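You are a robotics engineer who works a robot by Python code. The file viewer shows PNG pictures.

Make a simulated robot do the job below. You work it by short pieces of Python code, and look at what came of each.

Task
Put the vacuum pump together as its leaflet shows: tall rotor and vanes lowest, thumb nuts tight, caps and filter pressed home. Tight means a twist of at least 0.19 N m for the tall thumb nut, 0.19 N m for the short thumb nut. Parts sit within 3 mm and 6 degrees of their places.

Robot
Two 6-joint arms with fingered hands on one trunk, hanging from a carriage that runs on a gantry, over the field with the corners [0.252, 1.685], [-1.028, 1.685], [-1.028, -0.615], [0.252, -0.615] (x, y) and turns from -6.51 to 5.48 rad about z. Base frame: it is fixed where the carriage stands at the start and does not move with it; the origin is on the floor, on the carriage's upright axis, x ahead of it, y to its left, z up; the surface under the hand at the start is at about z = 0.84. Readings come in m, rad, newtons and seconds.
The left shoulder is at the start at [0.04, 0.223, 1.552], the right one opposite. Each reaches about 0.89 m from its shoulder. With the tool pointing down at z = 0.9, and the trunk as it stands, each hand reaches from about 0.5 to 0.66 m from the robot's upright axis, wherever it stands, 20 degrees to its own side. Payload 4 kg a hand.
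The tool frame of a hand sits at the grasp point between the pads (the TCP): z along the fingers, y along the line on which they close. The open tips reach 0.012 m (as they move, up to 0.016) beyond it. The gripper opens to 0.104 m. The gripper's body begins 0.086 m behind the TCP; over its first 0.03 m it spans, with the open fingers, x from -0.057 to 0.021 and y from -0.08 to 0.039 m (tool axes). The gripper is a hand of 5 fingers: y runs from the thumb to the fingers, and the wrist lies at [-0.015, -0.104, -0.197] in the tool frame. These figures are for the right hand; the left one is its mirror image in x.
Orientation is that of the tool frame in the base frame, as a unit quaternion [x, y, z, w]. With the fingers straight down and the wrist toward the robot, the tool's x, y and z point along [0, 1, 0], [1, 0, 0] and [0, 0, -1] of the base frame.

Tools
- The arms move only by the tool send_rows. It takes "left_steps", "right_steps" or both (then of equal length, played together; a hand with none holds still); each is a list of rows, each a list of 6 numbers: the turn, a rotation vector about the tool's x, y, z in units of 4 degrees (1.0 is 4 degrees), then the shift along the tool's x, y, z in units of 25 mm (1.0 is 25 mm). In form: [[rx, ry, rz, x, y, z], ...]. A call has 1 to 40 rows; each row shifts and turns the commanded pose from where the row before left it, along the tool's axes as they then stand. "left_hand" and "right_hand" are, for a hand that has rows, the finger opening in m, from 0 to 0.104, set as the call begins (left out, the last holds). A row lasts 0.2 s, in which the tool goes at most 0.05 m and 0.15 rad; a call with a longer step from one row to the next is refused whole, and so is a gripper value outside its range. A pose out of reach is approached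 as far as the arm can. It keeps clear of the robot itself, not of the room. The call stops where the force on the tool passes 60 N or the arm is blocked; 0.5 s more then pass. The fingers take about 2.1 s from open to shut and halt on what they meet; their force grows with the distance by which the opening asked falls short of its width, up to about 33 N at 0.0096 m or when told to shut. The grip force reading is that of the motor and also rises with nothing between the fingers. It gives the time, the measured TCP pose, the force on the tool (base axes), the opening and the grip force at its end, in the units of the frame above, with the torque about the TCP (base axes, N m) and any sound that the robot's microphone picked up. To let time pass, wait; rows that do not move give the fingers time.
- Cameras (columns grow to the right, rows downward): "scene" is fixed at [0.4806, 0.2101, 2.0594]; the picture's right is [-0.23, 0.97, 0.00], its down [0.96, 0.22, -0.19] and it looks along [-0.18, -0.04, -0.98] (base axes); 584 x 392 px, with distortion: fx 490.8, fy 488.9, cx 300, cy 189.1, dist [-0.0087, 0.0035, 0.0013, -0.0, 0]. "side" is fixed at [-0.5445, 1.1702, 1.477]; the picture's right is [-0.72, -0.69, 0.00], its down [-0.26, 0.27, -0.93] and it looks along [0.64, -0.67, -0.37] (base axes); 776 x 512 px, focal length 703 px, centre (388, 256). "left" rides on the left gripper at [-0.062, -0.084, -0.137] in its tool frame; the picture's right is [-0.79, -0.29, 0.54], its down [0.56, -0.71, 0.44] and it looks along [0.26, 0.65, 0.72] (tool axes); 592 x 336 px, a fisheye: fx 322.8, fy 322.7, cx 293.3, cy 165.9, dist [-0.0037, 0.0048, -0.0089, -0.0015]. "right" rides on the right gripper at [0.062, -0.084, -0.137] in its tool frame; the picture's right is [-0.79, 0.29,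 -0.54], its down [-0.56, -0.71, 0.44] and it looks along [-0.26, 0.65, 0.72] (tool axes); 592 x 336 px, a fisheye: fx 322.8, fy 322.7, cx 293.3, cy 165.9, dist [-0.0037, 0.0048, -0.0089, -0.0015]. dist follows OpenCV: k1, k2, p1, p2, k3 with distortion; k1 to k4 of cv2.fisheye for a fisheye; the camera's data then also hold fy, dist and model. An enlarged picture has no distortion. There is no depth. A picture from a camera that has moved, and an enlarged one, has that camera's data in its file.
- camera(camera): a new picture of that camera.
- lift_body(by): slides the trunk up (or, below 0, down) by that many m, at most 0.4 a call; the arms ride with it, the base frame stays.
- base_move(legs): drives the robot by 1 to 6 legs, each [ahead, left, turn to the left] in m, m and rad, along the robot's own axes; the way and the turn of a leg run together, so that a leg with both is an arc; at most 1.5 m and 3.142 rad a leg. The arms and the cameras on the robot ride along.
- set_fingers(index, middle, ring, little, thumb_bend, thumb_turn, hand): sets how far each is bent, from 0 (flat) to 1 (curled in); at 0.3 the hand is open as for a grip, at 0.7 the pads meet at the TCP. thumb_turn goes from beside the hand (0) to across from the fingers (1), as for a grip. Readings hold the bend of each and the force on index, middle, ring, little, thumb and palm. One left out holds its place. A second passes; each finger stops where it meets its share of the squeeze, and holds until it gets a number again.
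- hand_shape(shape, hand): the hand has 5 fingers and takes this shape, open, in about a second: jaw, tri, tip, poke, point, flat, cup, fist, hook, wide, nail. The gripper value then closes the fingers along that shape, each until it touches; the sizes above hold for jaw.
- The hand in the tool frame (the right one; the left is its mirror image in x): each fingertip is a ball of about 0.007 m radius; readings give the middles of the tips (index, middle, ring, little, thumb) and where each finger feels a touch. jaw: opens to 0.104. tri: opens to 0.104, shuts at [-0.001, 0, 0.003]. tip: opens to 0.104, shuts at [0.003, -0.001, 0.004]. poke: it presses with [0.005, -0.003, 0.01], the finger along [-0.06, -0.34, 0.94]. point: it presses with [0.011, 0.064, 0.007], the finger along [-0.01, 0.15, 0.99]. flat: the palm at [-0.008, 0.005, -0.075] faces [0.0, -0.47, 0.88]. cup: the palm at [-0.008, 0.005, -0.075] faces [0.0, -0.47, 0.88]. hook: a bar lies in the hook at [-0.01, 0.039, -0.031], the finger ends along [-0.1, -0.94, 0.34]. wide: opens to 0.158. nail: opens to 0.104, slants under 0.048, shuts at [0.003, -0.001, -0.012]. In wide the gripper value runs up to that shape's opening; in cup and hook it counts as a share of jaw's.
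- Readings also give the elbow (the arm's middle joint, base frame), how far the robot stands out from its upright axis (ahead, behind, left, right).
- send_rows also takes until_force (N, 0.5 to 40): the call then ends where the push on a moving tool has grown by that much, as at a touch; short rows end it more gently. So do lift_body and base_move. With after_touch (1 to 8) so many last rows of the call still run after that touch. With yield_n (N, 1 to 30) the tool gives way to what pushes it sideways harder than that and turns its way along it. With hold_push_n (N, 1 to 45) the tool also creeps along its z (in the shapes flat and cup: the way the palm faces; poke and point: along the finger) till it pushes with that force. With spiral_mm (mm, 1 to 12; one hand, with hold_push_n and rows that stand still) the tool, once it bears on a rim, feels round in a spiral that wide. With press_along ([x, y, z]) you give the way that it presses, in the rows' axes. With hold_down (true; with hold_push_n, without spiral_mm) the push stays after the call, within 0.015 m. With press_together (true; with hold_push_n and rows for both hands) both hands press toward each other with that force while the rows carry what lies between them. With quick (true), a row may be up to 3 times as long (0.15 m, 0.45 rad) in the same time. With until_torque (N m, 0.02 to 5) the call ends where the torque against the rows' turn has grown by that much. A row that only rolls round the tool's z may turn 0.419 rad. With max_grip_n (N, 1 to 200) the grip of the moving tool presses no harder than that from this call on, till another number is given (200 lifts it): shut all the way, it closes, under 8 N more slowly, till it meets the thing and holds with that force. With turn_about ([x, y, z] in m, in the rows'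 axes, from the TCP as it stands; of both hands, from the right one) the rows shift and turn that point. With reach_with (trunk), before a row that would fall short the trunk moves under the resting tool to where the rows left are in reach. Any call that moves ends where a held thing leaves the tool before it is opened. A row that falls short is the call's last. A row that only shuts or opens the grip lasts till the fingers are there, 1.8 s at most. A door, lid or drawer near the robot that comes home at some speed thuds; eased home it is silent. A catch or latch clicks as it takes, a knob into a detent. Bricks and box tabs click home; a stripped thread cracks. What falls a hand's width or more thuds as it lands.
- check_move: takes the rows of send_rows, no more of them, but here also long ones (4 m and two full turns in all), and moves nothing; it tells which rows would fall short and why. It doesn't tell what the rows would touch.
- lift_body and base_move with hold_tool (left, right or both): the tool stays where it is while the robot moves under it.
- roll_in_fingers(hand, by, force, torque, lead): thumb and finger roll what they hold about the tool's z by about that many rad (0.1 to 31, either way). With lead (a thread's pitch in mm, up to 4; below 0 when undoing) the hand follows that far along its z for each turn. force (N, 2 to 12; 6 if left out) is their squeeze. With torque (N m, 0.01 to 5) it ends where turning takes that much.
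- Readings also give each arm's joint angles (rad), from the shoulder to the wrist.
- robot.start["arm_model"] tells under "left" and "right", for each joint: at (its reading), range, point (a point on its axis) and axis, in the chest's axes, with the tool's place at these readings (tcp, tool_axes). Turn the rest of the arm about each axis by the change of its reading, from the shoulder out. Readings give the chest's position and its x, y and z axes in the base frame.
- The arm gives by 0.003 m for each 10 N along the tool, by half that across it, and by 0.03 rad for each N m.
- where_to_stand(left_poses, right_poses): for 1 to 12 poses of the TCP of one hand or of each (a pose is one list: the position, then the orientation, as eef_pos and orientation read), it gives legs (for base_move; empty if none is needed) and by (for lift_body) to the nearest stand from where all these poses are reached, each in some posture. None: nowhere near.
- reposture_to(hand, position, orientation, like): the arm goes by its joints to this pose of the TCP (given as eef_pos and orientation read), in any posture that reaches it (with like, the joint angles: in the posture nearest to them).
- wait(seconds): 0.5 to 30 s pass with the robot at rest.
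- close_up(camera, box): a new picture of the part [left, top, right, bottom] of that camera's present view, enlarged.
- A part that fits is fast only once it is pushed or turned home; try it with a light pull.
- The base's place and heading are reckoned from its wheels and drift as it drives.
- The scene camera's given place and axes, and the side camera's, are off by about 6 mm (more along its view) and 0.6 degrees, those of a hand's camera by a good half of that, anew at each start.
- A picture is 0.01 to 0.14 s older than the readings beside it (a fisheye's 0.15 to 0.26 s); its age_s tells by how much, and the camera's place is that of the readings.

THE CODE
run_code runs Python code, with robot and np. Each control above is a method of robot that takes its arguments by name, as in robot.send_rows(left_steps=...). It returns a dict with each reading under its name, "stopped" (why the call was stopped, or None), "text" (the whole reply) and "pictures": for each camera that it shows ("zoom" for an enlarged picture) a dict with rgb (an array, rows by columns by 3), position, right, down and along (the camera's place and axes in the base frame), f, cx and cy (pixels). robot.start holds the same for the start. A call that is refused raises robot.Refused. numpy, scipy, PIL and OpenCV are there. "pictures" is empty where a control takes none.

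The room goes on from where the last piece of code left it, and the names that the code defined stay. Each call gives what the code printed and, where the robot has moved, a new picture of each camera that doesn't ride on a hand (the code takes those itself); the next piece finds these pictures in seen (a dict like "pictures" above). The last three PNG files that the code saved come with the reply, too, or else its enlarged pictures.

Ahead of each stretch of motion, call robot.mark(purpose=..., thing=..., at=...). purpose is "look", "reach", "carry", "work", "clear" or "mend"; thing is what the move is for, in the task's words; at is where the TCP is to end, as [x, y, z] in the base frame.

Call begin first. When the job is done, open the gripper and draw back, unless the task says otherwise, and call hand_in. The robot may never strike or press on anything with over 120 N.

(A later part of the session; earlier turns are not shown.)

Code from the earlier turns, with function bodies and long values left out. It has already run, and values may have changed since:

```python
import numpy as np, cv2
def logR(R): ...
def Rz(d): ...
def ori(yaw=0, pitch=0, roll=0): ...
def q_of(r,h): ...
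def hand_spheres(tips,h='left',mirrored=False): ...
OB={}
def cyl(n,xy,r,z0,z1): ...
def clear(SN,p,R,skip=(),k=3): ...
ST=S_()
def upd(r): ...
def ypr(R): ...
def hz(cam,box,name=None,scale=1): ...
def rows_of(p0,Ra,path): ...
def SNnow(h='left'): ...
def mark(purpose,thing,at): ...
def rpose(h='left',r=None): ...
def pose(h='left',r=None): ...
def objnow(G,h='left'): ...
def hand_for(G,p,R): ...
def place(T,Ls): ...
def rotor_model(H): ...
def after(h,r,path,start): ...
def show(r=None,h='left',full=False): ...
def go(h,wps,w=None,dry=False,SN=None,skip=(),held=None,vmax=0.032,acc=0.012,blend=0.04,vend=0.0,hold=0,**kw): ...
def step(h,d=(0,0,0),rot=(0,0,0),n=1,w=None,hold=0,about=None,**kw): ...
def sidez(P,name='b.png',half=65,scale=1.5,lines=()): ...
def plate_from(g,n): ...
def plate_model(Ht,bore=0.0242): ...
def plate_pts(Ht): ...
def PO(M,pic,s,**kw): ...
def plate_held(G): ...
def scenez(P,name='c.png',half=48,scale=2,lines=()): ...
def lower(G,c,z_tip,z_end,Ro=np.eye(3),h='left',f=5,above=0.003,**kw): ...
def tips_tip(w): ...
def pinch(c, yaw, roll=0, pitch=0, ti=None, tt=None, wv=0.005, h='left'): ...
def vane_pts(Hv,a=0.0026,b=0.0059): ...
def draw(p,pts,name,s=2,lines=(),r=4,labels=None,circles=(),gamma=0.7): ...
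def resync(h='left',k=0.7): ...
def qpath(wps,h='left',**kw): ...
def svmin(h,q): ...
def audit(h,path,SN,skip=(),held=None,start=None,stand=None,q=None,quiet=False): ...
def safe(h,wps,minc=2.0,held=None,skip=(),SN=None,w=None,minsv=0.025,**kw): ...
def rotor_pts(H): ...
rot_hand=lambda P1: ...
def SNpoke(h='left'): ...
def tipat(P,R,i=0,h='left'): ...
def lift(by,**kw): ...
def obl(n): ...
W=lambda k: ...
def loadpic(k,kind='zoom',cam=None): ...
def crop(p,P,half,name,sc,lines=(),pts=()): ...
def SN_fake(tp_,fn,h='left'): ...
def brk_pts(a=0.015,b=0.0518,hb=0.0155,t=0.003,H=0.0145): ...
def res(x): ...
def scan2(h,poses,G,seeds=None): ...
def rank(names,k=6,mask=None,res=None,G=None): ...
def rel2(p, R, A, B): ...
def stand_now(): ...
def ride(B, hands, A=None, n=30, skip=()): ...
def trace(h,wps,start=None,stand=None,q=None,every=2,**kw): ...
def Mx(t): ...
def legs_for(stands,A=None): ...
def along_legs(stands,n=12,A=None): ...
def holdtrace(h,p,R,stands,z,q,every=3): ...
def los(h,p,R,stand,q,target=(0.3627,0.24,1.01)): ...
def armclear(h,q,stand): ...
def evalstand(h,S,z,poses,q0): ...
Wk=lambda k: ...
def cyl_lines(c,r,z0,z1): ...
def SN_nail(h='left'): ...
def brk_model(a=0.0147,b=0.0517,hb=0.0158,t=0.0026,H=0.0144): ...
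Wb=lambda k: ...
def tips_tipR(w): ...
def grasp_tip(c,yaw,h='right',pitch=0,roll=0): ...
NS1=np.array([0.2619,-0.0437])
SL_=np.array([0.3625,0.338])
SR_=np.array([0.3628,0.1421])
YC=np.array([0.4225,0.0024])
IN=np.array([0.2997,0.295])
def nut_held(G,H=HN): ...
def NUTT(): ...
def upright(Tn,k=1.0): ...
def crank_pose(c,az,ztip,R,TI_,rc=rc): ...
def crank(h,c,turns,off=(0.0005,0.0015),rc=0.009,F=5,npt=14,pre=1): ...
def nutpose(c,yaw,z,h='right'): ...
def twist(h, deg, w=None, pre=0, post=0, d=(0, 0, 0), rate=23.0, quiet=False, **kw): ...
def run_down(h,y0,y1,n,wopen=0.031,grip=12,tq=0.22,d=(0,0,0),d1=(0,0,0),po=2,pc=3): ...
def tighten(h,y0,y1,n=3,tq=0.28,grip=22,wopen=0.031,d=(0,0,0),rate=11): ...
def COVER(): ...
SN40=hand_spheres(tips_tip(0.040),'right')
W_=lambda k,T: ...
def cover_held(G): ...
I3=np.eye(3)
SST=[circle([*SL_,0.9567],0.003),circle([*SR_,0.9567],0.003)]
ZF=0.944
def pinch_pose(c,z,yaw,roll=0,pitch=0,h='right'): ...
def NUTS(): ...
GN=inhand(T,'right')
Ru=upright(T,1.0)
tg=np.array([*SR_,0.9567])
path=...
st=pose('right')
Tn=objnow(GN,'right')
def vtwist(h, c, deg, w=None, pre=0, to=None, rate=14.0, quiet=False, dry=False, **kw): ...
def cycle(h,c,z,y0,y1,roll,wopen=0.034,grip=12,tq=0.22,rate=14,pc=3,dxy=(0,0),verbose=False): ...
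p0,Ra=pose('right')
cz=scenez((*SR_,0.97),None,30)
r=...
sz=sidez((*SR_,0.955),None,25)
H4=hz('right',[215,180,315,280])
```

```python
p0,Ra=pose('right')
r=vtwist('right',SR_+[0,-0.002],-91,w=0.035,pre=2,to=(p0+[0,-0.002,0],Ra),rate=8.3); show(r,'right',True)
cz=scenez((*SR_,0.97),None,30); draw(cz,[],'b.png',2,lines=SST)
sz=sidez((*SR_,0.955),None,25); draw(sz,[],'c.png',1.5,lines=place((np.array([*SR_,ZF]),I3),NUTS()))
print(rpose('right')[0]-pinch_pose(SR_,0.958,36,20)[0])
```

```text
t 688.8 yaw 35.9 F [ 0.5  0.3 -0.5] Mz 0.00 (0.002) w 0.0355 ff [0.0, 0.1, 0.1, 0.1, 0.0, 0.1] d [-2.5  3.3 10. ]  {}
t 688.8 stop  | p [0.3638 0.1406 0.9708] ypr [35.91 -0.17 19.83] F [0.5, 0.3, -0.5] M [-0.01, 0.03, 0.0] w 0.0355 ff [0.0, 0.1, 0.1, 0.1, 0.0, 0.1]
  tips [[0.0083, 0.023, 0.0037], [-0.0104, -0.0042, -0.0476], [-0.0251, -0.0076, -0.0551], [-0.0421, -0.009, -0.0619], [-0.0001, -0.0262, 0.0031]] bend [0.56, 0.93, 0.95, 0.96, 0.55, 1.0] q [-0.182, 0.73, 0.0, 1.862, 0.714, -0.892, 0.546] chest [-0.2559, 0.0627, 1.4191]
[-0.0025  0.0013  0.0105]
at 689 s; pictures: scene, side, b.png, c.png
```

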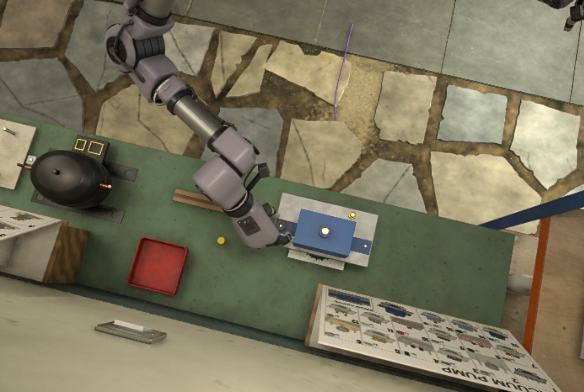

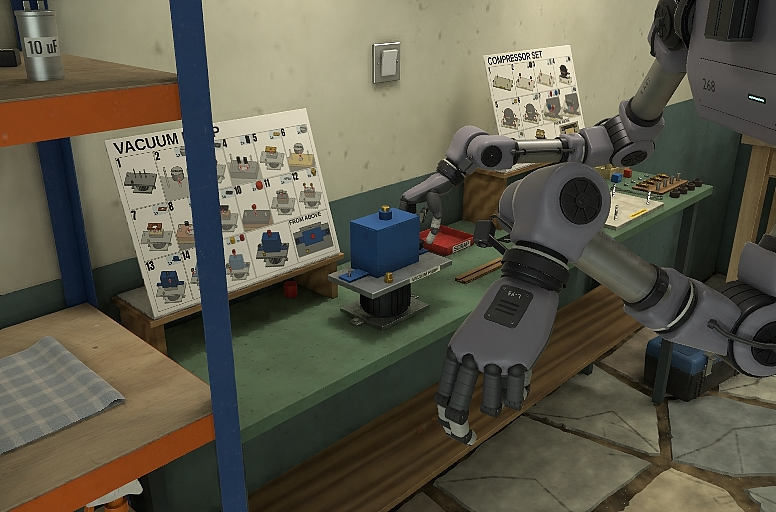

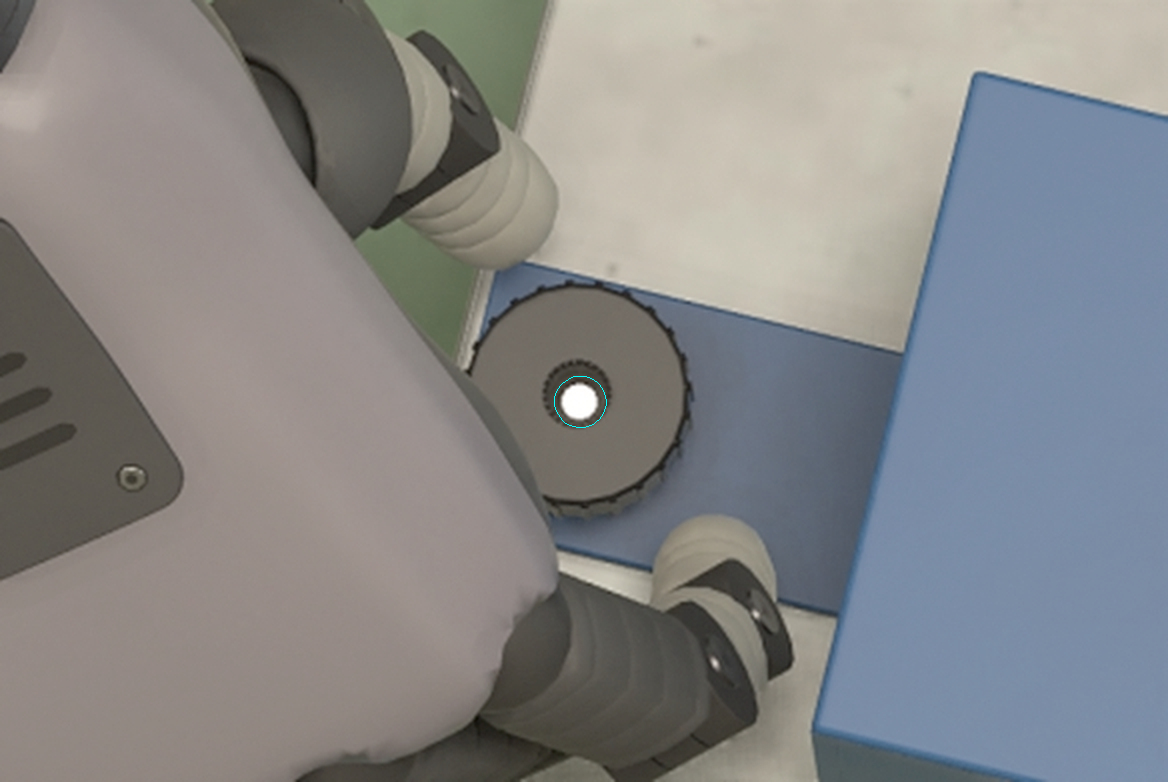

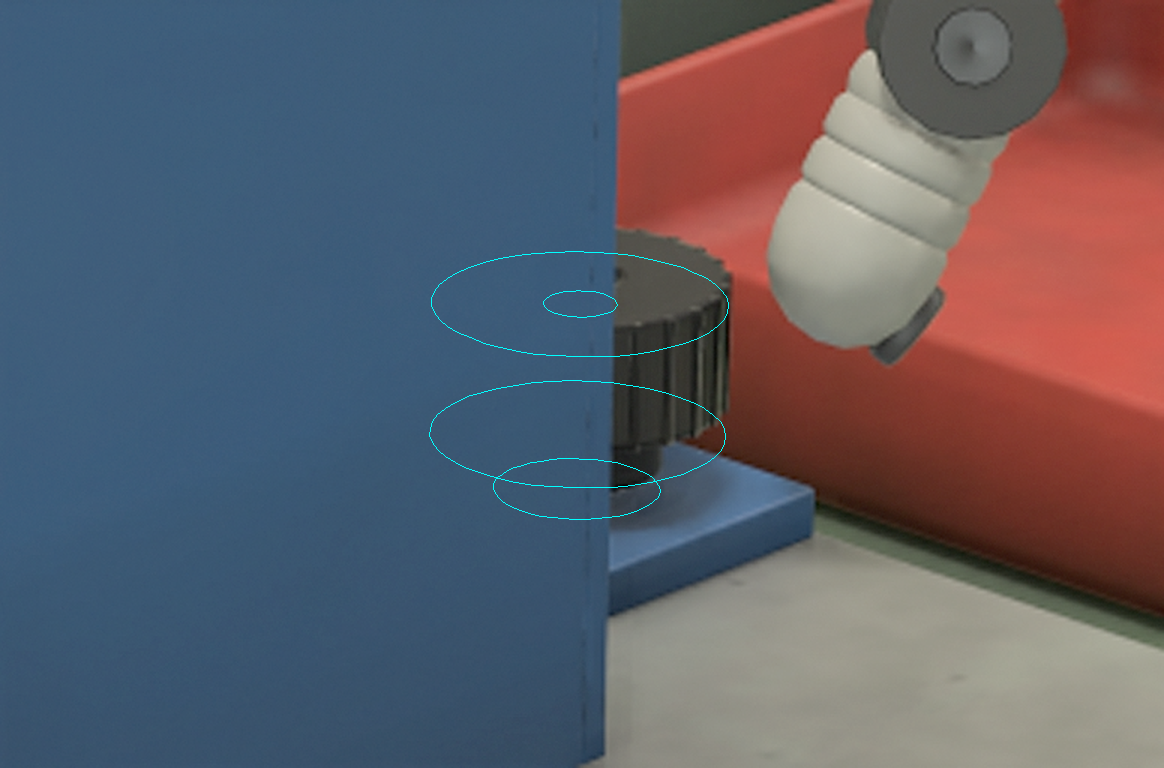

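```python
OFF={'right':np.array([-0.0026,-0.0006,0.0035])}
ST.cur['right']=(rpose('right')[0]-OFF['right'],pose('right')[1])
mark('mend','short thumb nut',pinch_pose(SR_,0.958,36,20)[0])
r=go('right',[pinch_pose(SR_,0.958,36,20)],vmax=0.005,acc=0.005)
mark('work','short thumb nut',pinch_pose(SR_,0.956,0,20)[0])
r=vtwist('right',SR_,91,w=0.0,pre=3,rate=8.3,max_grip_n=12,until_torque=0.22)
def cycle(h,c,z,y0,y1,roll,wopen=0.034,grip=12,tq=0.22,rate=8.3,pc=3):
    yaw=ypr(pose(h)[1])[0]; to=pinch_pose(c,z,yaw,roll,h=h)
    r=vtwist(h,c,yaw-y0,w=wopen,pre=2,to=to,rate=8.3,quiet=True)
    e=rpose(h)[0]-OFF[h]-pose(h)[0]; print('   free err',np.round(1000*e,1),end=' ')
    if r['stopped'] or np.linalg.norm(r[h+'_wrist_force'])>4 or np.abs(e).max()>0.003: show(r,h); raise RuntimeError('back stroke')
    r=vtwist(h,c,y0-y1,w=0.0,pre=pc,rate=rate,max_grip_n=grip,until_torque=tq)
    if np.abs(e).max()>0.0012: ST.cur[h]=(ST.cur[h][0]+0.5*e,ST.cur[h][1])
    return r
for i in range(4):
    r=cycle('right',SR_,0.9578-0.00024*i,36,-55,20)
    if r['stopped'] or r['right_moment'][2]>0.12: break
sz=sidez((*SR_,0.955),None,25); draw(sz,[],'c.png',1.5,lines=place((np.array([*SR_,ZF]),I3),NUTS()))
cz=scenez((*SR_,0.97),None,30); draw(cz,[],'b.png',2,lines=SST)
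```

```text
t 689.9 stop  | p [0.3636 0.1382 0.9625] ypr [35.65 -0.16 19.98] F [0.3, 0.0, 0.1] M [0.0, 0.02, -0.03] w 0.0355 ff [0.0, 0.1, 0.1, 0.0, 0.1, 0.0]
  cur [0.3663 0.1393 0.9603] reading-cur mm [-2.7 -1.1  2.2] deg [-0.11  0.12 -0.35]
t 694.4 yaw -55.1 F [ 6.6  3.9 -0.2] Mz 0.04 (0.052) w 0.0186 ff [13.1, 0.0, 0.0, 0.1, 10.2, 0.1] d [-0.4  1.2  2.5]  {}
   free err [-0.2  0.1 -1.8] t 702.9 yaw -54.7 F [6.4 2.8 0.6] Mz 0.00 (0.014) w 0.0174 ff [13.5, 0.0, 0.0, 0.0, 10.7, 0.0] d [-0.8  2.5  0.8]  {}
   free err [ 0.1  0.6 -1.1] t 712.1 yaw -55.5 F [ 4.4  2.2 -1.1] Mz 0.01 (0.019) w 0.02 ff [10.2, 0.1, 0.0, 0.0, 9.9, 0.0] d [-0.7  0.3  2.2]  {}
   free err [-0.9  1.1 -1.4] t 720.0 yaw -55.1 F [1.1 0.1 2.3] Mz 0.01 (0.014) w 0.0192 ff [12.2, 0.0, 0.0, 0.0, 12.3, 0.0] d [0.3 1.4 1.5]  {}
   free err [ 0.2 -0.2 -1.2] t 728.0 yaw -54.7 F [ 2.1  0.1 -1.7] Mz 0.00 (0.007) w 0.0176 ff [12.6, 0.0, 0.0, 0.1, 11.2, 0.0] d [-1.4  0.1  0.1]  {}
at 728 s; pictures: scene, side, c.png, b.png
```

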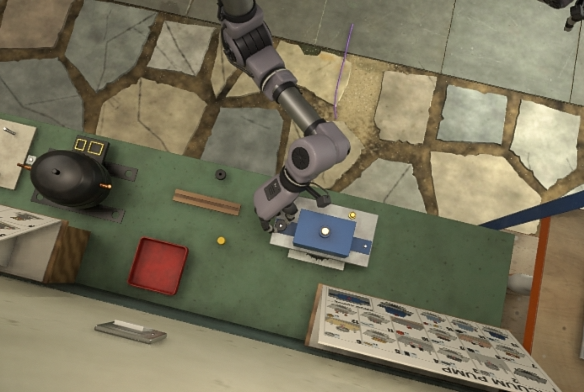

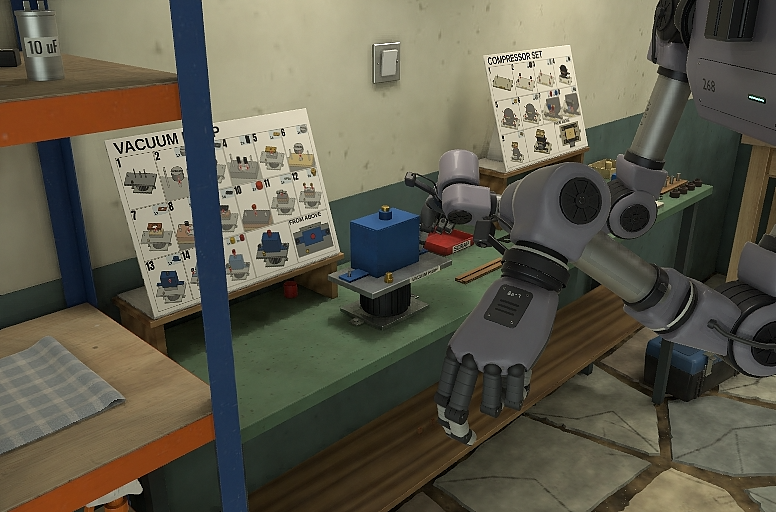

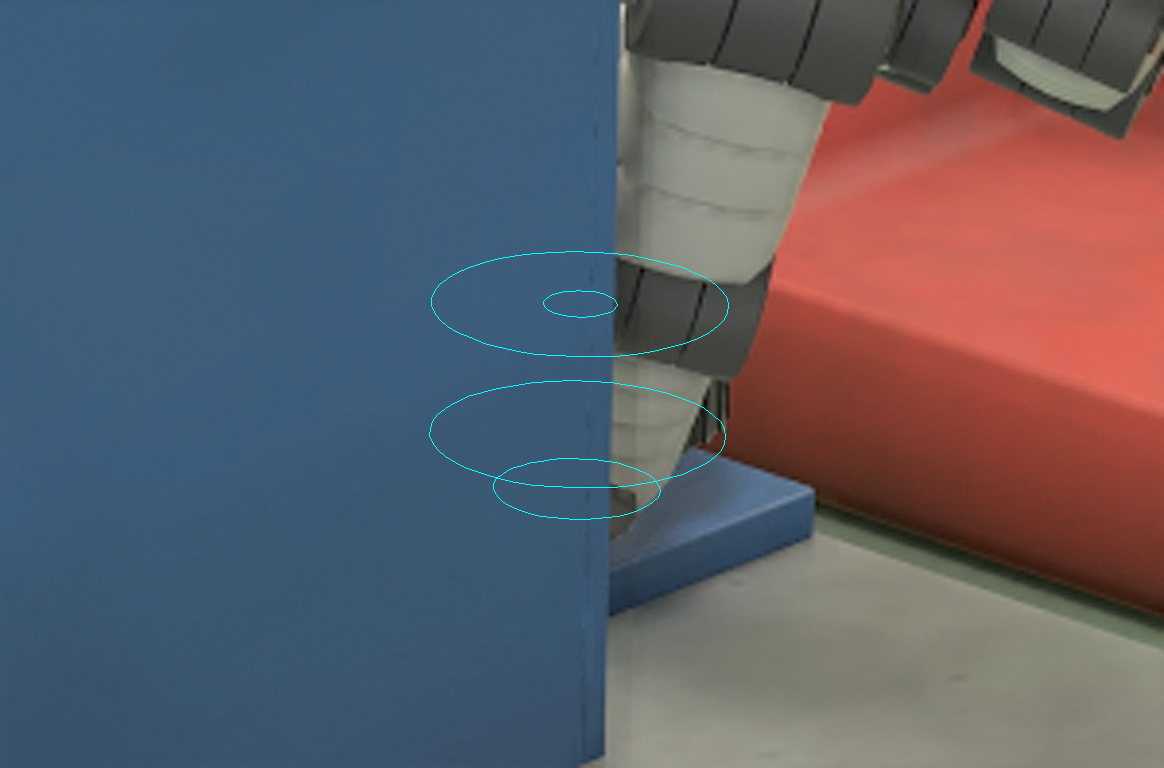

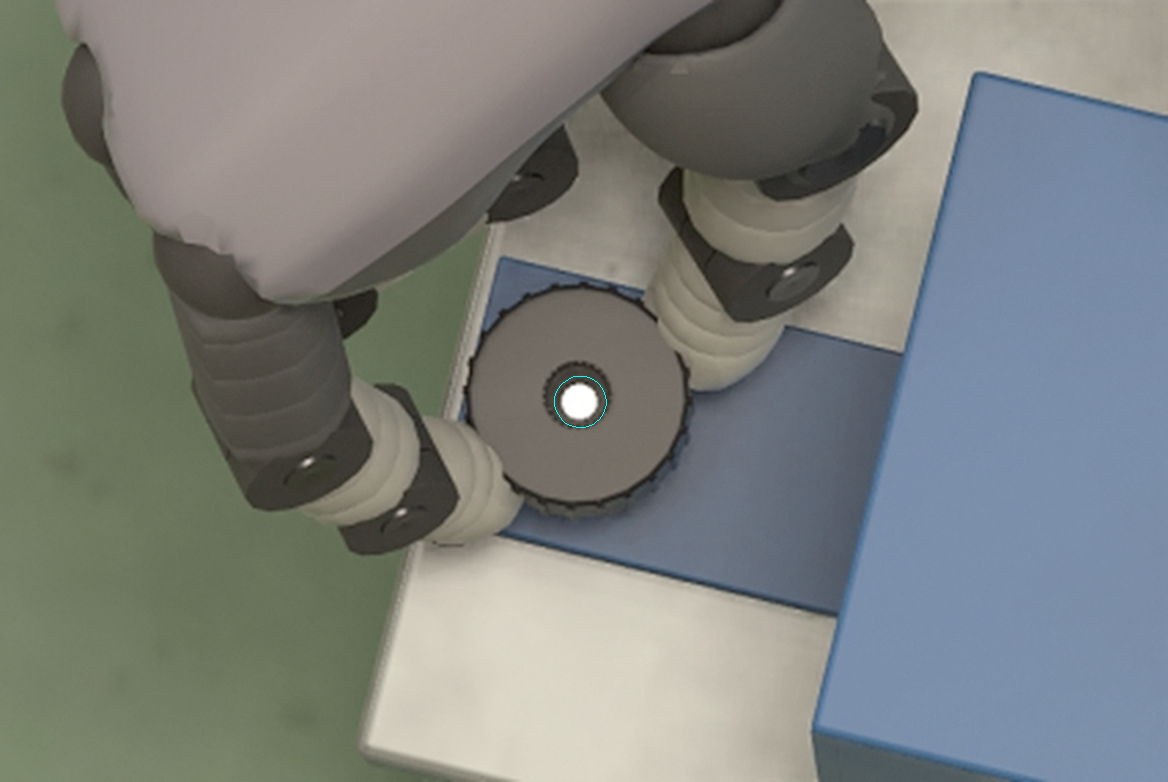

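```python
for i in range(6):
    r=cycle('right',SR_,0.9575,36,-55,20,grip=12 if i<3 else 20,tq=0.28)
    if r['stopped'] or r['right_moment'][2]>0.12: break
show(r,'right',True)
sz=sidez((*SR_,0.955),None,25); draw(sz,[],'c.png',1.5,lines=place((np.array([*SR_,ZF]),I3),NUTS()))
```

```text
free err [ 1.3  0.6 -1.2] t 735.9 yaw -55.0 F [ 1.4 -1.4  0.1] Mz 0.01 (0.019) w 0.0189 ff [12.3, 0.0, 0.1, 0.0, 10.6, 0.0] d [-1.3 -0.2  2. ]  {}
   free err [ 0.7  1.7 -1.9] t 743.9 yaw -55.2 F [ 0.8  1.1 -1. ] Mz 0.03 (0.030) w 0.0183 ff [12.4, 0.1, 0.0, 0.1, 11.8, 0.0] d [-0.7  1.5  0.3]  {}
   free err [ 0.3  0.4 -1.7] t 752.1 yaw -55.1 F [2.7 0.6 0.3] Mz 0.03 (0.038) w 0.0175 ff [12.4, 0.0, 0.0, 0.1, 11.4, 0.0] d [-0.7  1.3  2.8]  {}
   free err [ 1.3  0.5 -1.6] t 760.6 yaw -54.6 F [ 2.3  1.  -0.1] Mz 0.19 (0.195) w 0.0155 ff [23.4, 0.0, 0.0, 0.0, 21.8, 0.0] d [-0.   1.8  2.6]  {}
t 760.6 stop  | p [0.3599 0.1404 0.9624] ypr [-54.58   0.12  19.66] F [2.3, 1.0, -0.1] M [0.04, 0.04, 0.19] w 0.0155 ff [23.4, 0.0, 0.0, 0.0, 21.8, 0.0]
  tips [[0.0072, 0.0154, 0.0043], [-0.0105, -0.0028, -0.0572], [-0.0269, -0.0037, -0.0663], [-0.0436, -0.0071, -0.0711], [-0.0029, -0.0174, 0.0029]] bend [0.64, 1.0, 1.0, 1.0, 0.62, 1.0] q [0.094, 0.073, 0.0, 1.641, -0.634, -1.583, 1.871] chest [-0.2555, 0.0626, 1.4196]
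  extra {'right_touch': [[0.0054, 0.0108, 0.0043], None, None, None, [-0.0008, -0.013, 0.0031]]}
at 761 s; pictures: scene, side, c.png
```

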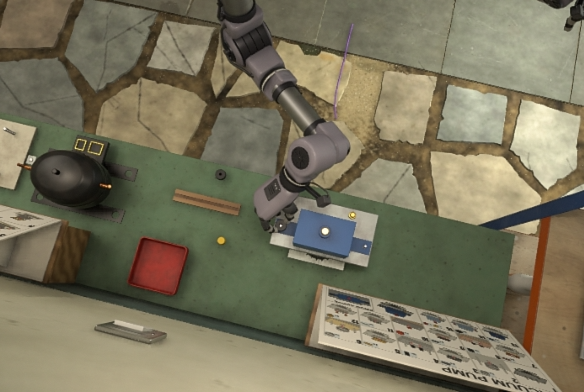

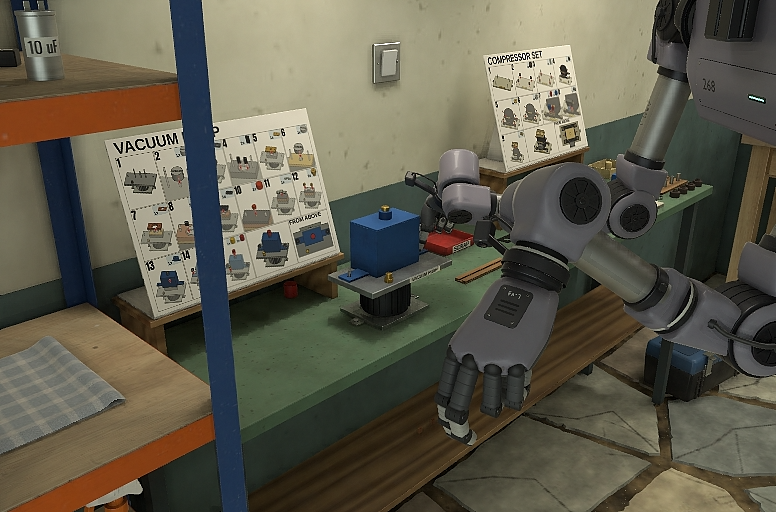

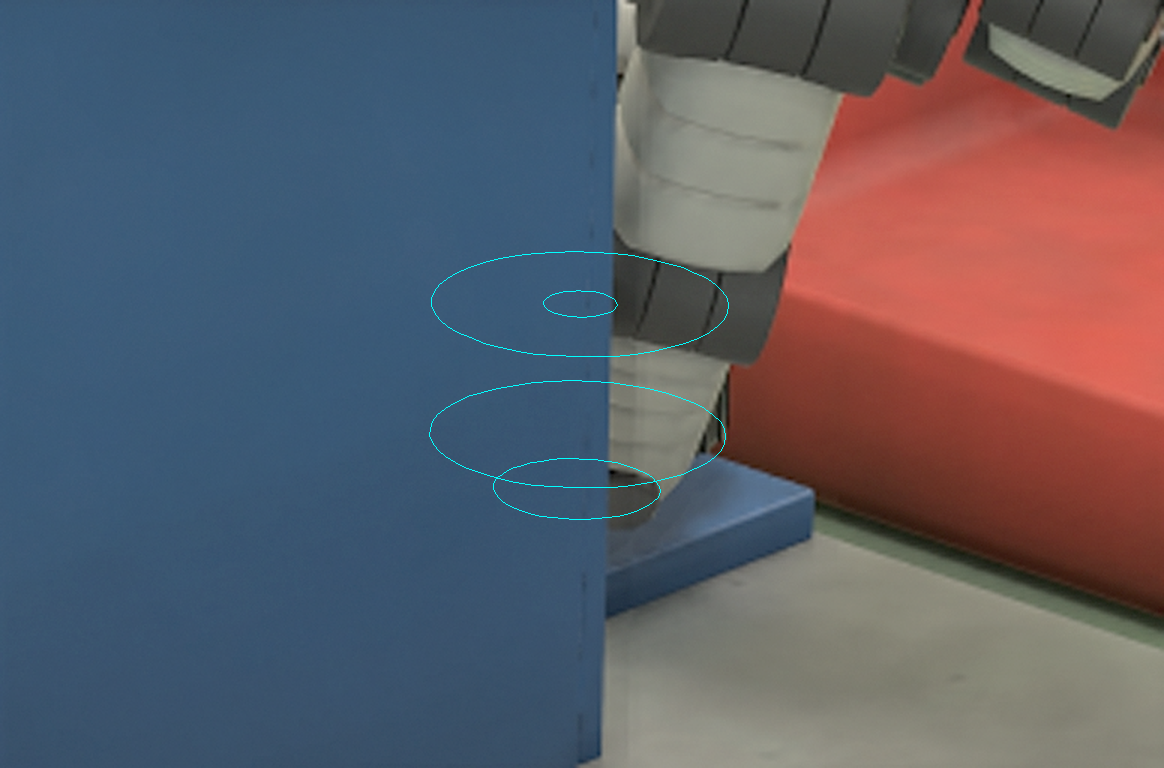

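```python
r=cycle('right',SR_,0.9575,28,-55,20,grip=22,tq=0.29,rate=6,pc=4); show(r,'right',True)
sz=sidez((*SR_,0.955),None,25); draw(sz,[],'c.png',1.5,lines=place((np.array([*SR_,ZF]),I3),NUTS()))
cz=scenez((*SR_,0.97),None,30); draw(cz,[],'b.png',2,lines=SST)
```

```text
free err [-0.1  0.8 -1.6] t 769.9 yaw -20.9 F [ 0.8 -1.  -1.2] Mz 0.23 (0.234) w 0.0184 ff [23.7, 0.0, 0.1, 0.1, 23.6, 0.0] d [-2.   1.1  2.5] stopped in row 13 (right hand): the torque grew by the amount asked; the commanded pose is now the measured on {}
t 769.9 stop stopped in row 13 (right hand): the torque grew by the amount asked; the commanded pose is now the measured one | p [0.3604 0.1387 0.9623] ypr [-20.88  -0.19  19.42] F [0.8, -1.0, -1.2] M [-0.02, 0.03, 0.23] w 0.0184 ff [23.7, 0.0, 0.1, 0.1, 23.6, 0.0]
  tips [[0.0079, 0.0143, 0.0042], [-0.01, -0.0023, -0.0593], [-0.0272, -0.0042, -0.0658], [-0.0434, -0.0065, -0.0707], [-0.0034, -0.0152, 0.002]] bend [0.64, 1.0, 1.0, 1.0, 0.62, 1.0] q [-0.084, 0.25, 0.0, 1.841, -0.298, -1.288, 1.44] chest [-0.2558, 0.0624, 1.4196]
  extra {'right_touch': [[0.0051, 0.0114, 0.0028], None, None, None, [-0.0019, -0.0109, 0.0016]]}
at 771 s; pictures: scene, side, c.png, b.png
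```

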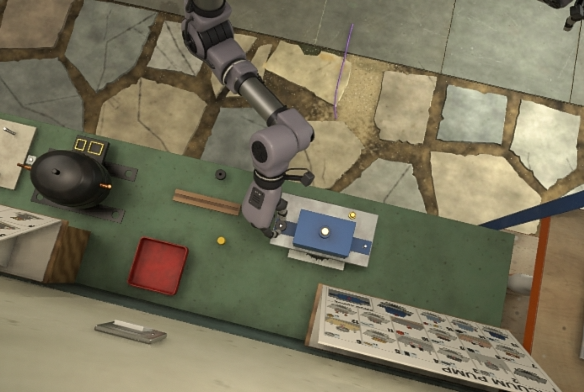

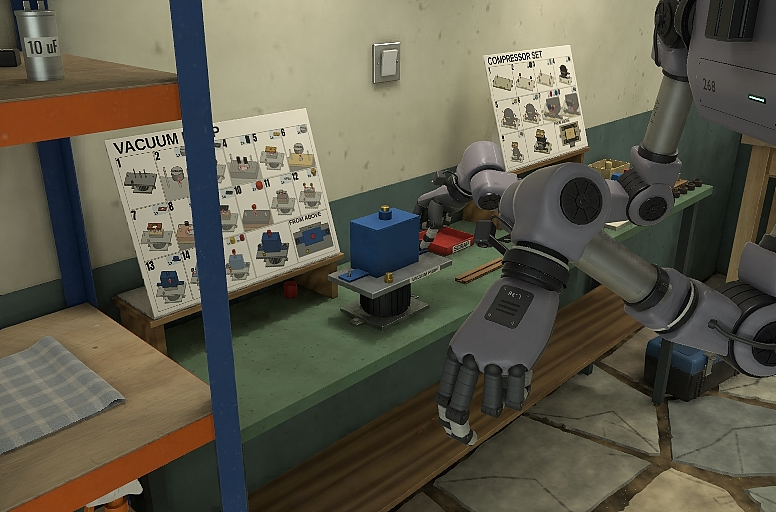

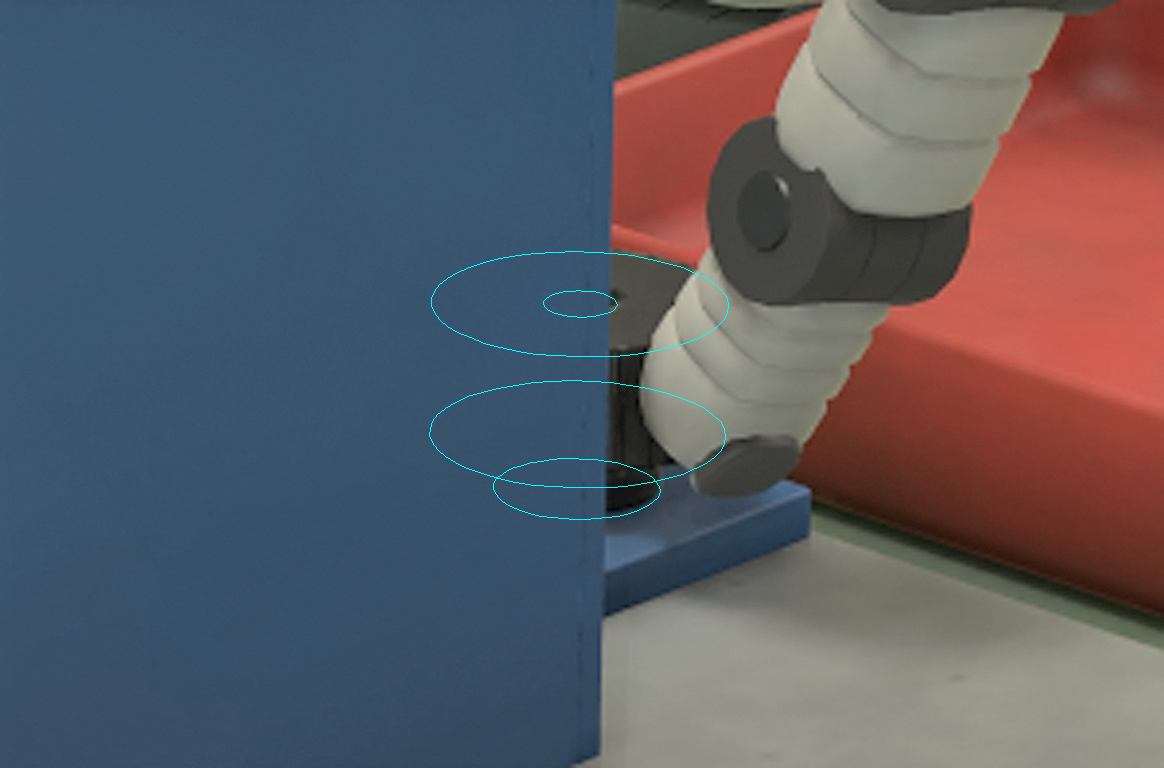

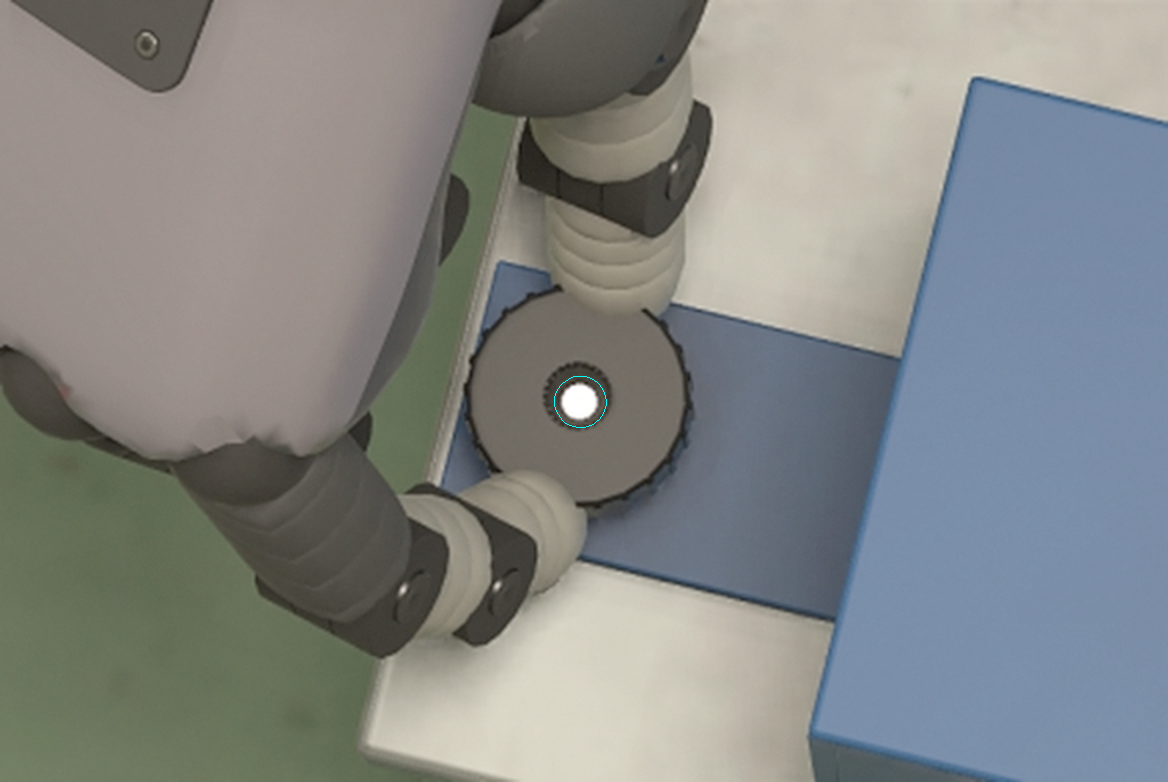

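```python
r=vtwist('right',SR_,15,rate=5,until_torque=0.12); show(r,'right',True)
```

```text
t 772.3 yaw -29.4 F [ 0.8 -3.2  0.4] Mz 0.25 (0.257) w 0.019 ff [23.8, 0.0, 0.1, 0.0, 22.8, 0.0] d [0.3 0.5 1.5] stopped in row 3 (right hand): the torque grew by the amount asked; the commanded pose is now the measured one {}
t 772.3 stop stopped in row 3 (right hand): the torque grew by the amount asked; the commanded pose is now the measured one | p [0.362  0.1386 0.9605] ypr [-29.42  -0.07  19.51] F [0.8, -3.2, 0.4] M [-0.02, 0.0, 0.25] w 0.019 ff [23.8, 0.0, 0.1, 0.0, 22.8, 0.0]
  tips [[0.0079, 0.0143, 0.0042], [-0.01, -0.0023, -0.0593], [-0.0272, -0.0042, -0.0658], [-0.0434, -0.0065, -0.0707], [0.0009, -0.0168, 0.0024]] bend [0.64, 1.0, 1.0, 1.0, 0.61, 1.0] q [-0.045, 0.188, 0.0, 1.803, -0.41, -1.356, 1.545] chest [-0.2557, 0.0621, 1.4196]
  extra {'right_touch': [[0.0061, 0.0123, 0.004], None, None, None, [0.0022, -0.013, 0.0028]]}
at 772 s; pictures: scene, side
```

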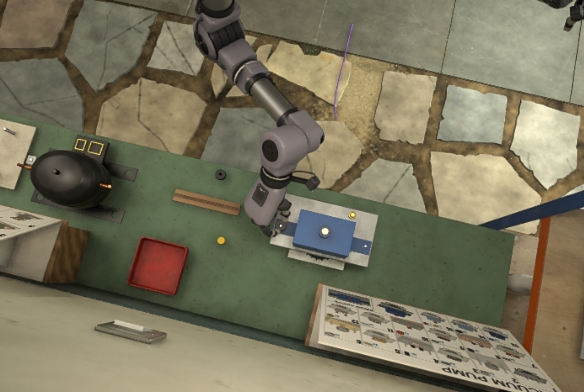

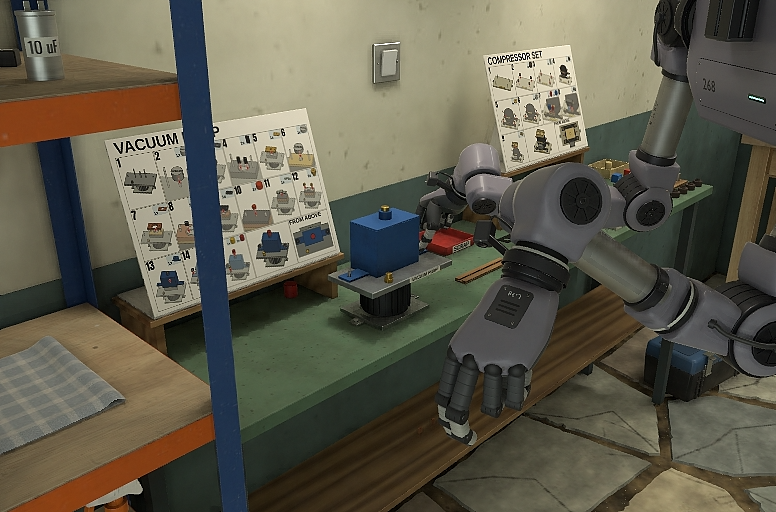

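```python
cyl('nutSR',SR_,0.0135,ZF,0.962)
SNL34=hand_spheres(tips_tip(0.034),'left'); SNL28=hand_spheres(tips_tip(0.028),'left')
cyl('nutSL',SL_,0.0135,ZF,0.962)
for ro in (0,-10,-20):
    print('inlet roll',ro,[(y,clear(SNL28,*pinch_pose(IN,0.958,y,ro,h='left'),skip=('inlet','plate'),k=1)[0]) for y in (30,45,60,75,90)])
OB.pop('nutSL')
print('sL',[(y,clear(SNL34,*pinch_pose(SL_,0.957,y,-20,h='left'),skip=('sstudL','plate','flange'),k=1)[0]) for y in (-36,0,55)])
posesL={}
for y in (0,30): posesL['S1_%d'%y]=pinch_pose(NS1,0.853,y,-20,h='left')
for y in (0,30): posesL['Y_%d'%y]=pinch_pose(YC,0.851,y,-15,h='left')
for y in (-36,0,30,55): posesL['sL_%d'%y]=pinch_pose(SL_,0.96,y,-20,h='left')
posesL['in']=pinch_pose(IN,0.96,55,-15,h='left')
posesL['up']=pinch_pose((0.25,0.16),1.0,20,-20,h='left'); posesL['up2']=pinch_pose((0.26,0.36),1.0,20,-20,h='left')
GL=np.array([(x,y,hd,1.419) for x in np.arange(-0.42,-0.09,0.03) for y in np.arange(-0.5,0.2,0.04) for hd in np.arange(-55,11,5)])
print(len(GL)); outL=scan2('left',posesL,GL,q_of(ST.last,'left'))
rank(['S1_0','Y_0','sL_-36','sL_0','sL_30','sL_55','in','up','up2'],6,res=outL,G=GL); print()
rank(['S1_30','Y_30','sL_-36','sL_0','sL_30','sL_55','in','up','up2'],6,res=outL,G=GL)
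```

```text
inlet roll 0 [(30, (-6.8, 'cover', 'i0')), (45, (-0.1, 'cover', 'i0')), (60, (4.1, 'cover', 'palm')), (75, (8.7, 'cover', 'palm')), (90, (9.4, 'cover', 't0'))]
inlet roll -10 [(30, (-2.2, 'cover', 'i2')), (45, (4.0, 'cover', 'iT')), (60, (9.8, 'cover', 'iT')), (75, (15.5, 'cover', 'iT')), (90, (20.9, 'cover', 't2'))]
inlet roll -20 [(30, (-1.5, 'cover', 'i2')), (45, (4.1, 'cover', 'iT')), (60, (10.0, 'cover', 'iT')), (75, (15.7, 'cover', 'iT')), (90, (21.0, 'cover', 'iT'))]
sL [(-36, (9.3, 'cover', 'i2')), (0, (27.0, 'cover', 'iT')), (55, (13.0, 'cover', 'tT'))]
2772
[ -0.39    0.18  -35.      1.419] -0.98 {'S1_0': 0.12, 'Y_0': -1.0, 'sL_-36': 0.95, 'sL_0': 1.5, 'sL_30': 1.5, 'sL_55': 1.5, 'in': 1.5, 'up': 0.94, 'up2': 0.94}
[ -0.33    0.06  -30.      1.419] -0.98 {'S1_0': 0.15, 'Y_0': 0.67, 'sL_-36': 0.96, 'sL_0': 1.11, 'sL_30': 1.5, 'sL_55': 1.5, 'in': 1.5, 'up': 1.49, 'up2': -1.0}
[ -0.42    0.18  -35.      1.419] -0.98 {'S1_0': 0.24, 'Y_0': -1.0, 'sL_-36': 0.37, 'sL_0': 1.4, 'sL_30': 1.5, 'sL_55': 1.5, 'in': 1.5, 'up': 1.08, 'up2': 1.22}
[ -0.33    0.02  -30.      1.419] -0.98 {'S1_0': 0.4, 'Y_0': 1.01, 'sL_-36': 0.75, 'sL_0': 0.91, 'sL_30': 1.34, 'sL_55': 1.5, 'in': 1.5, 'up': 1.4, 'up2': -1.0}
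[ -0.33    0.1   -35.      1.419] -0.98 {'S1_0': 0.19, 'Y_0': 0.79, 'sL_-36': 1.03, 'sL_0': 0.9, 'sL_30': 1.43, 'sL_55': 1.5, 'in': 1.5, 'up': 1.43, 'up2': -1.0}
[ -0.39    0.14  -30.      1.419] -0.98 {'S1_0': 0.03, 'Y_0': -1.0, 'sL_-36': 0.63, 'sL_0': 1.48, 'sL_30': 1.5, 'sL_55': 1.5, 'in': 1.49, 'up': 0.9, 'up2': 1.21}

[ -0.42    0.18  -35.      1.419] -0.98 {'S1_30': 0.05, 'Y_30': -1.0, 'sL_-36': 0.37, 'sL_0': 1.4, 'sL_30': 1.5, 'sL_55': 1.5, 'in': 1.5, 'up': 1.08, 'up2': 1.22}
[ -0.3    -0.02  -15.      1.419] -0.98 {'S1_30': -1.0, 'Y_30': 0.16, 'sL_-36': 0.31, 'sL_0': 1.43, 'sL_30': 1.5, 'sL_55': 1.5, 'in': 1.5, 'up': 1.17, 'up2': 0.83}
[ -0.27   -0.02  -15.      1.419] -0.98 {'S1_30': -1.0, 'Y_30': 0.04, 'sL_-36': 0.91, 'sL_0': 1.48, 'sL_30': 1.5, 'sL_55': 1.5, 'in': 1.5, 'up': 1.12, 'up2': 0.14}
[ -0.39    0.18  -35.      1.419] -0.98 {'S1_30': -1.0, 'Y_30': -1.0, 'sL_-36': 0.95, 'sL_0': 1.5, 'sL_30': 1.5, 'sL_55': 1.5, 'in': 1.5, 'up': 0.94, 'up2': 0.94}
[ -0.33    0.06  -35.      1.419] -0.99 {'S1_30': 0.02, 'Y_30': 0.82, 'sL_-36': 0.9, 'sL_0': 0.62, 'sL_30': 1.07, 'sL_55': 1.5, 'in': 1.5, 'up': 1.31, 'up2': -1.0}
[ -0.39    0.14  -30.      1.419] -0.99 {'S1_30': -1.0, 'Y_30': -1.0, 'sL_-36': 0.63, 'sL_0': 1.48, 'sL_30': 1.5, 'sL_55': 1.5, 'in': 1.49, 'up': 0.9, 'up2': 1.21}
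at 772 s; pictures: none, as the robot has not moved
```

```python
pL2={'up':pinch_pose((0.27,0.2),0.99,50,-20,h='left'),'up2':pinch_pose((0.29,0.33),0.99,50,-20,h='left'),'hov':pinch_pose(SL_,0.985,40,-20,h='left'),
     'S1_-20':pinch_pose(NS1,0.853,-20,-20,h='left'),'S1_-40':pinch_pose(NS1,0.853,-40,-20,h='left'),'S1u':pinch_pose(NS1,0.92,-10,-20,h='left'),'in70':pinch_pose(IN,0.96,70,-10,h='left'),'Y_r':pinch_pose(YC,0.851,10,-10,h='left')}
outL.update(scan2('left',pL2,GL,q_of(ST.last,'left')))
for s1 in ('S1_0','S1_-20','S1_-40'):
    rank([s1,'S1u','Y_r','sL_-36','sL_0','sL_55','in70','up','up2','hov'],4,res=outL,G=GL); print()
```

```text
[ -0.33    0.02  -30.      1.419] 0.42 {'S1_0': 0.4, 'S1u': 0.57, 'Y_r': 0.86, 'sL_-36': 0.75, 'sL_0': 0.91, 'sL_55': 1.5, 'in70': 1.26, 'up': 1.5, 'up2': 0.71, 'hov': 1.28}
[ -0.33    0.06  -35.      1.419] 0.3 {'S1_0': 0.42, 'S1u': 0.6, 'Y_r': 0.94, 'sL_-36': 0.9, 'sL_0': 0.62, 'sL_55': 1.5, 'in70': 1.05, 'up': 1.5, 'up2': 0.28, 'hov': 0.91}
[ -0.3    -0.02  -25.      1.419] 0.29 {'S1_0': 0.27, 'S1u': 0.44, 'Y_r': 0.72, 'sL_-36': 0.74, 'sL_0': 0.99, 'sL_55': 1.5, 'in70': 1.37, 'up': 1.5, 'up2': 0.7, 'hov': 1.32}
[ -0.33    0.14  -40.      1.419] 0.27 {'S1_0': 0.25, 'S1u': 0.37, 'Y_r': 0.57, 'sL_-36': 0.97, 'sL_0': 0.6, 'sL_55': 1.5, 'in70': 0.74, 'up': 1.29, 'up2': 0.88, 'hov': 1.05}

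[ -0.33    0.02  -30.      1.419] 0.59 {'S1_-20': 0.75, 'S1u': 0.57, 'Y_r': 0.86, 'sL_-36': 0.75, 'sL_0': 0.91, 'sL_55': 1.5, 'in70': 1.26, 'up': 1.5, 'up2': 0.71, 'hov': 1.28}
[ -0.3    -0.02  -25.      1.419] 0.46 {'S1_-20': 0.65, 'S1u': 0.44, 'Y_r': 0.72, 'sL_-36': 0.74, 'sL_0': 0.99, 'sL_55': 1.5, 'in70': 1.37, 'up': 1.5, 'up2': 0.7, 'hov': 1.32}
[ -0.33    0.14  -40.      1.419] 0.39 {'S1_-20': 0.56, 'S1u': 0.37, 'Y_r': 0.57, 'sL_-36': 0.97, 'sL_0': 0.6, 'sL_55': 1.5, 'in70': 0.74, 'up': 1.29, 'up2': 0.88, 'hov': 1.05}
[ -0.27   -0.06  -20.      1.419] 0.36 {'S1_-20': 0.58, 'S1u': 0.34, 'Y_r': 0.6, 'sL_-36': 0.69, 'sL_0': 1.07, 'sL_55': 1.5, 'in70': 1.5, 'up': 1.5, 'up2': 0.68, 'hov': 1.38}

[ -0.33    0.02  -30.      1.419] 0.59 {'S1_-40': 1.05, 'S1u': 0.57, 'Y_r': 0.86, 'sL_-36': 0.75, 'sL_0': 0.91, 'sL_55': 1.5, 'in70': 1.26, 'up': 1.5, 'up2': 0.71, 'hov': 1.28}
[ -0.3    -0.02  -25.      1.419] 0.46 {'S1_-40': 0.95, 'S1u': 0.44, 'Y_r': 0.72, 'sL_-36': 0.74, 'sL_0': 0.99, 'sL_55': 1.5, 'in70': 1.37, 'up': 1.5, 'up2': 0.7, 'hov': 1.32}
[ -0.33    0.14  -40.      1.419] 0.39 {'S1_-40': 0.88, 'S1u': 0.37, 'Y_r': 0.57, 'sL_-36': 0.97, 'sL_0': 0.6, 'sL_55': 1.5, 'in70': 0.74, 'up': 1.29, 'up2': 0.88, 'hov': 1.05}
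[ -0.27   -0.06  -20.      1.419] 0.36 {'S1_-40': 0.87, 'S1u': 0.34, 'Y_r': 0.6, 'sL_-36': 0.69, 'sL_0': 1.07, 'sL_55': 1.5, 'in70': 1.5, 'up': 1.5, 'up2': 0.68, 'hov': 1.38}
at 772 s; pictures: none, as the robot has not moved
```

```python
SA=(-0.33,0.02,-30)
rp,rR=rpose('right'); ST.cur['right']=(rp-[-0.001,0,0.002],rR)
p0,Ra=pose('right'); pk=np.array([0.235,0.10,1.02])
mark('clear','short thumb nut',pk)
r=safe('right',[(p0+[-0.002,-0.006,0.035],Ra),(pk,ori(10,0,0))],w=0.038,SN=SN40,skip=('sstudR',),pre=2,minc=1,blend=0.025,max_grip_n=200)
ride(SA,{'left':(*rpose('left'),SNnow('left')),'right':(*rpose('right'),SNnow('right'))})
cz=scenez((*SR_,0.96),None,30); draw(cz,[],'b.png',2,lines=SST)
sz=sidez((*SR_,0.955),None,25); draw(sz,[],'c.png',1.5,lines=place((np.array([*SR_,ZF]),I3),NUTS()))
```

```text
rows 12 ik err 0.0000 margin 0.20 dq 0.11 sv 0.081@11 clear [(3.9, 'nutSR', 't2', 0), (7.9, 'flange', 'tT', 0), (10.7, 'plate', 'tT', 0), (19.7, 'cover', 'tT', 0)] arm (106.1, 'cover', 'arm')
t 776.8 stop  | p [0.2328 0.0997 1.0224] ypr [9.57 0.25 0.06] F [-0.2, -0.5, 0.3] M [-0.02, 0.0, -0.01] w 0.0376 ff [0.1, 0.1, 0.0, 0.1, 0.1, 0.0]
  cur [0.235 0.1   1.02 ] reading-cur mm [-2.2 -0.3  2.4] deg [ 0.1  -0.23 -0.43]
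left [(30.5, 'cover', 'iT'), (32.8, 'cnip', 'm2'), (104.2, 'rack', 'm1')] mid [0.164 0.466 1.077] end [0.296 0.085 1.077] [13.8 -0.2 -0.1]
right [(77.2, 'plate', 'iT'), (77.9, 'cover', 'i1'), (144.7, 'nutSR', 'i2')] mid [ 0.106 -0.266  1.022] end [-0.203 -0.453  1.022] [-69.8   0.2   0.1]
at 777 s; pictures: scene, side, b.png, c.png
```

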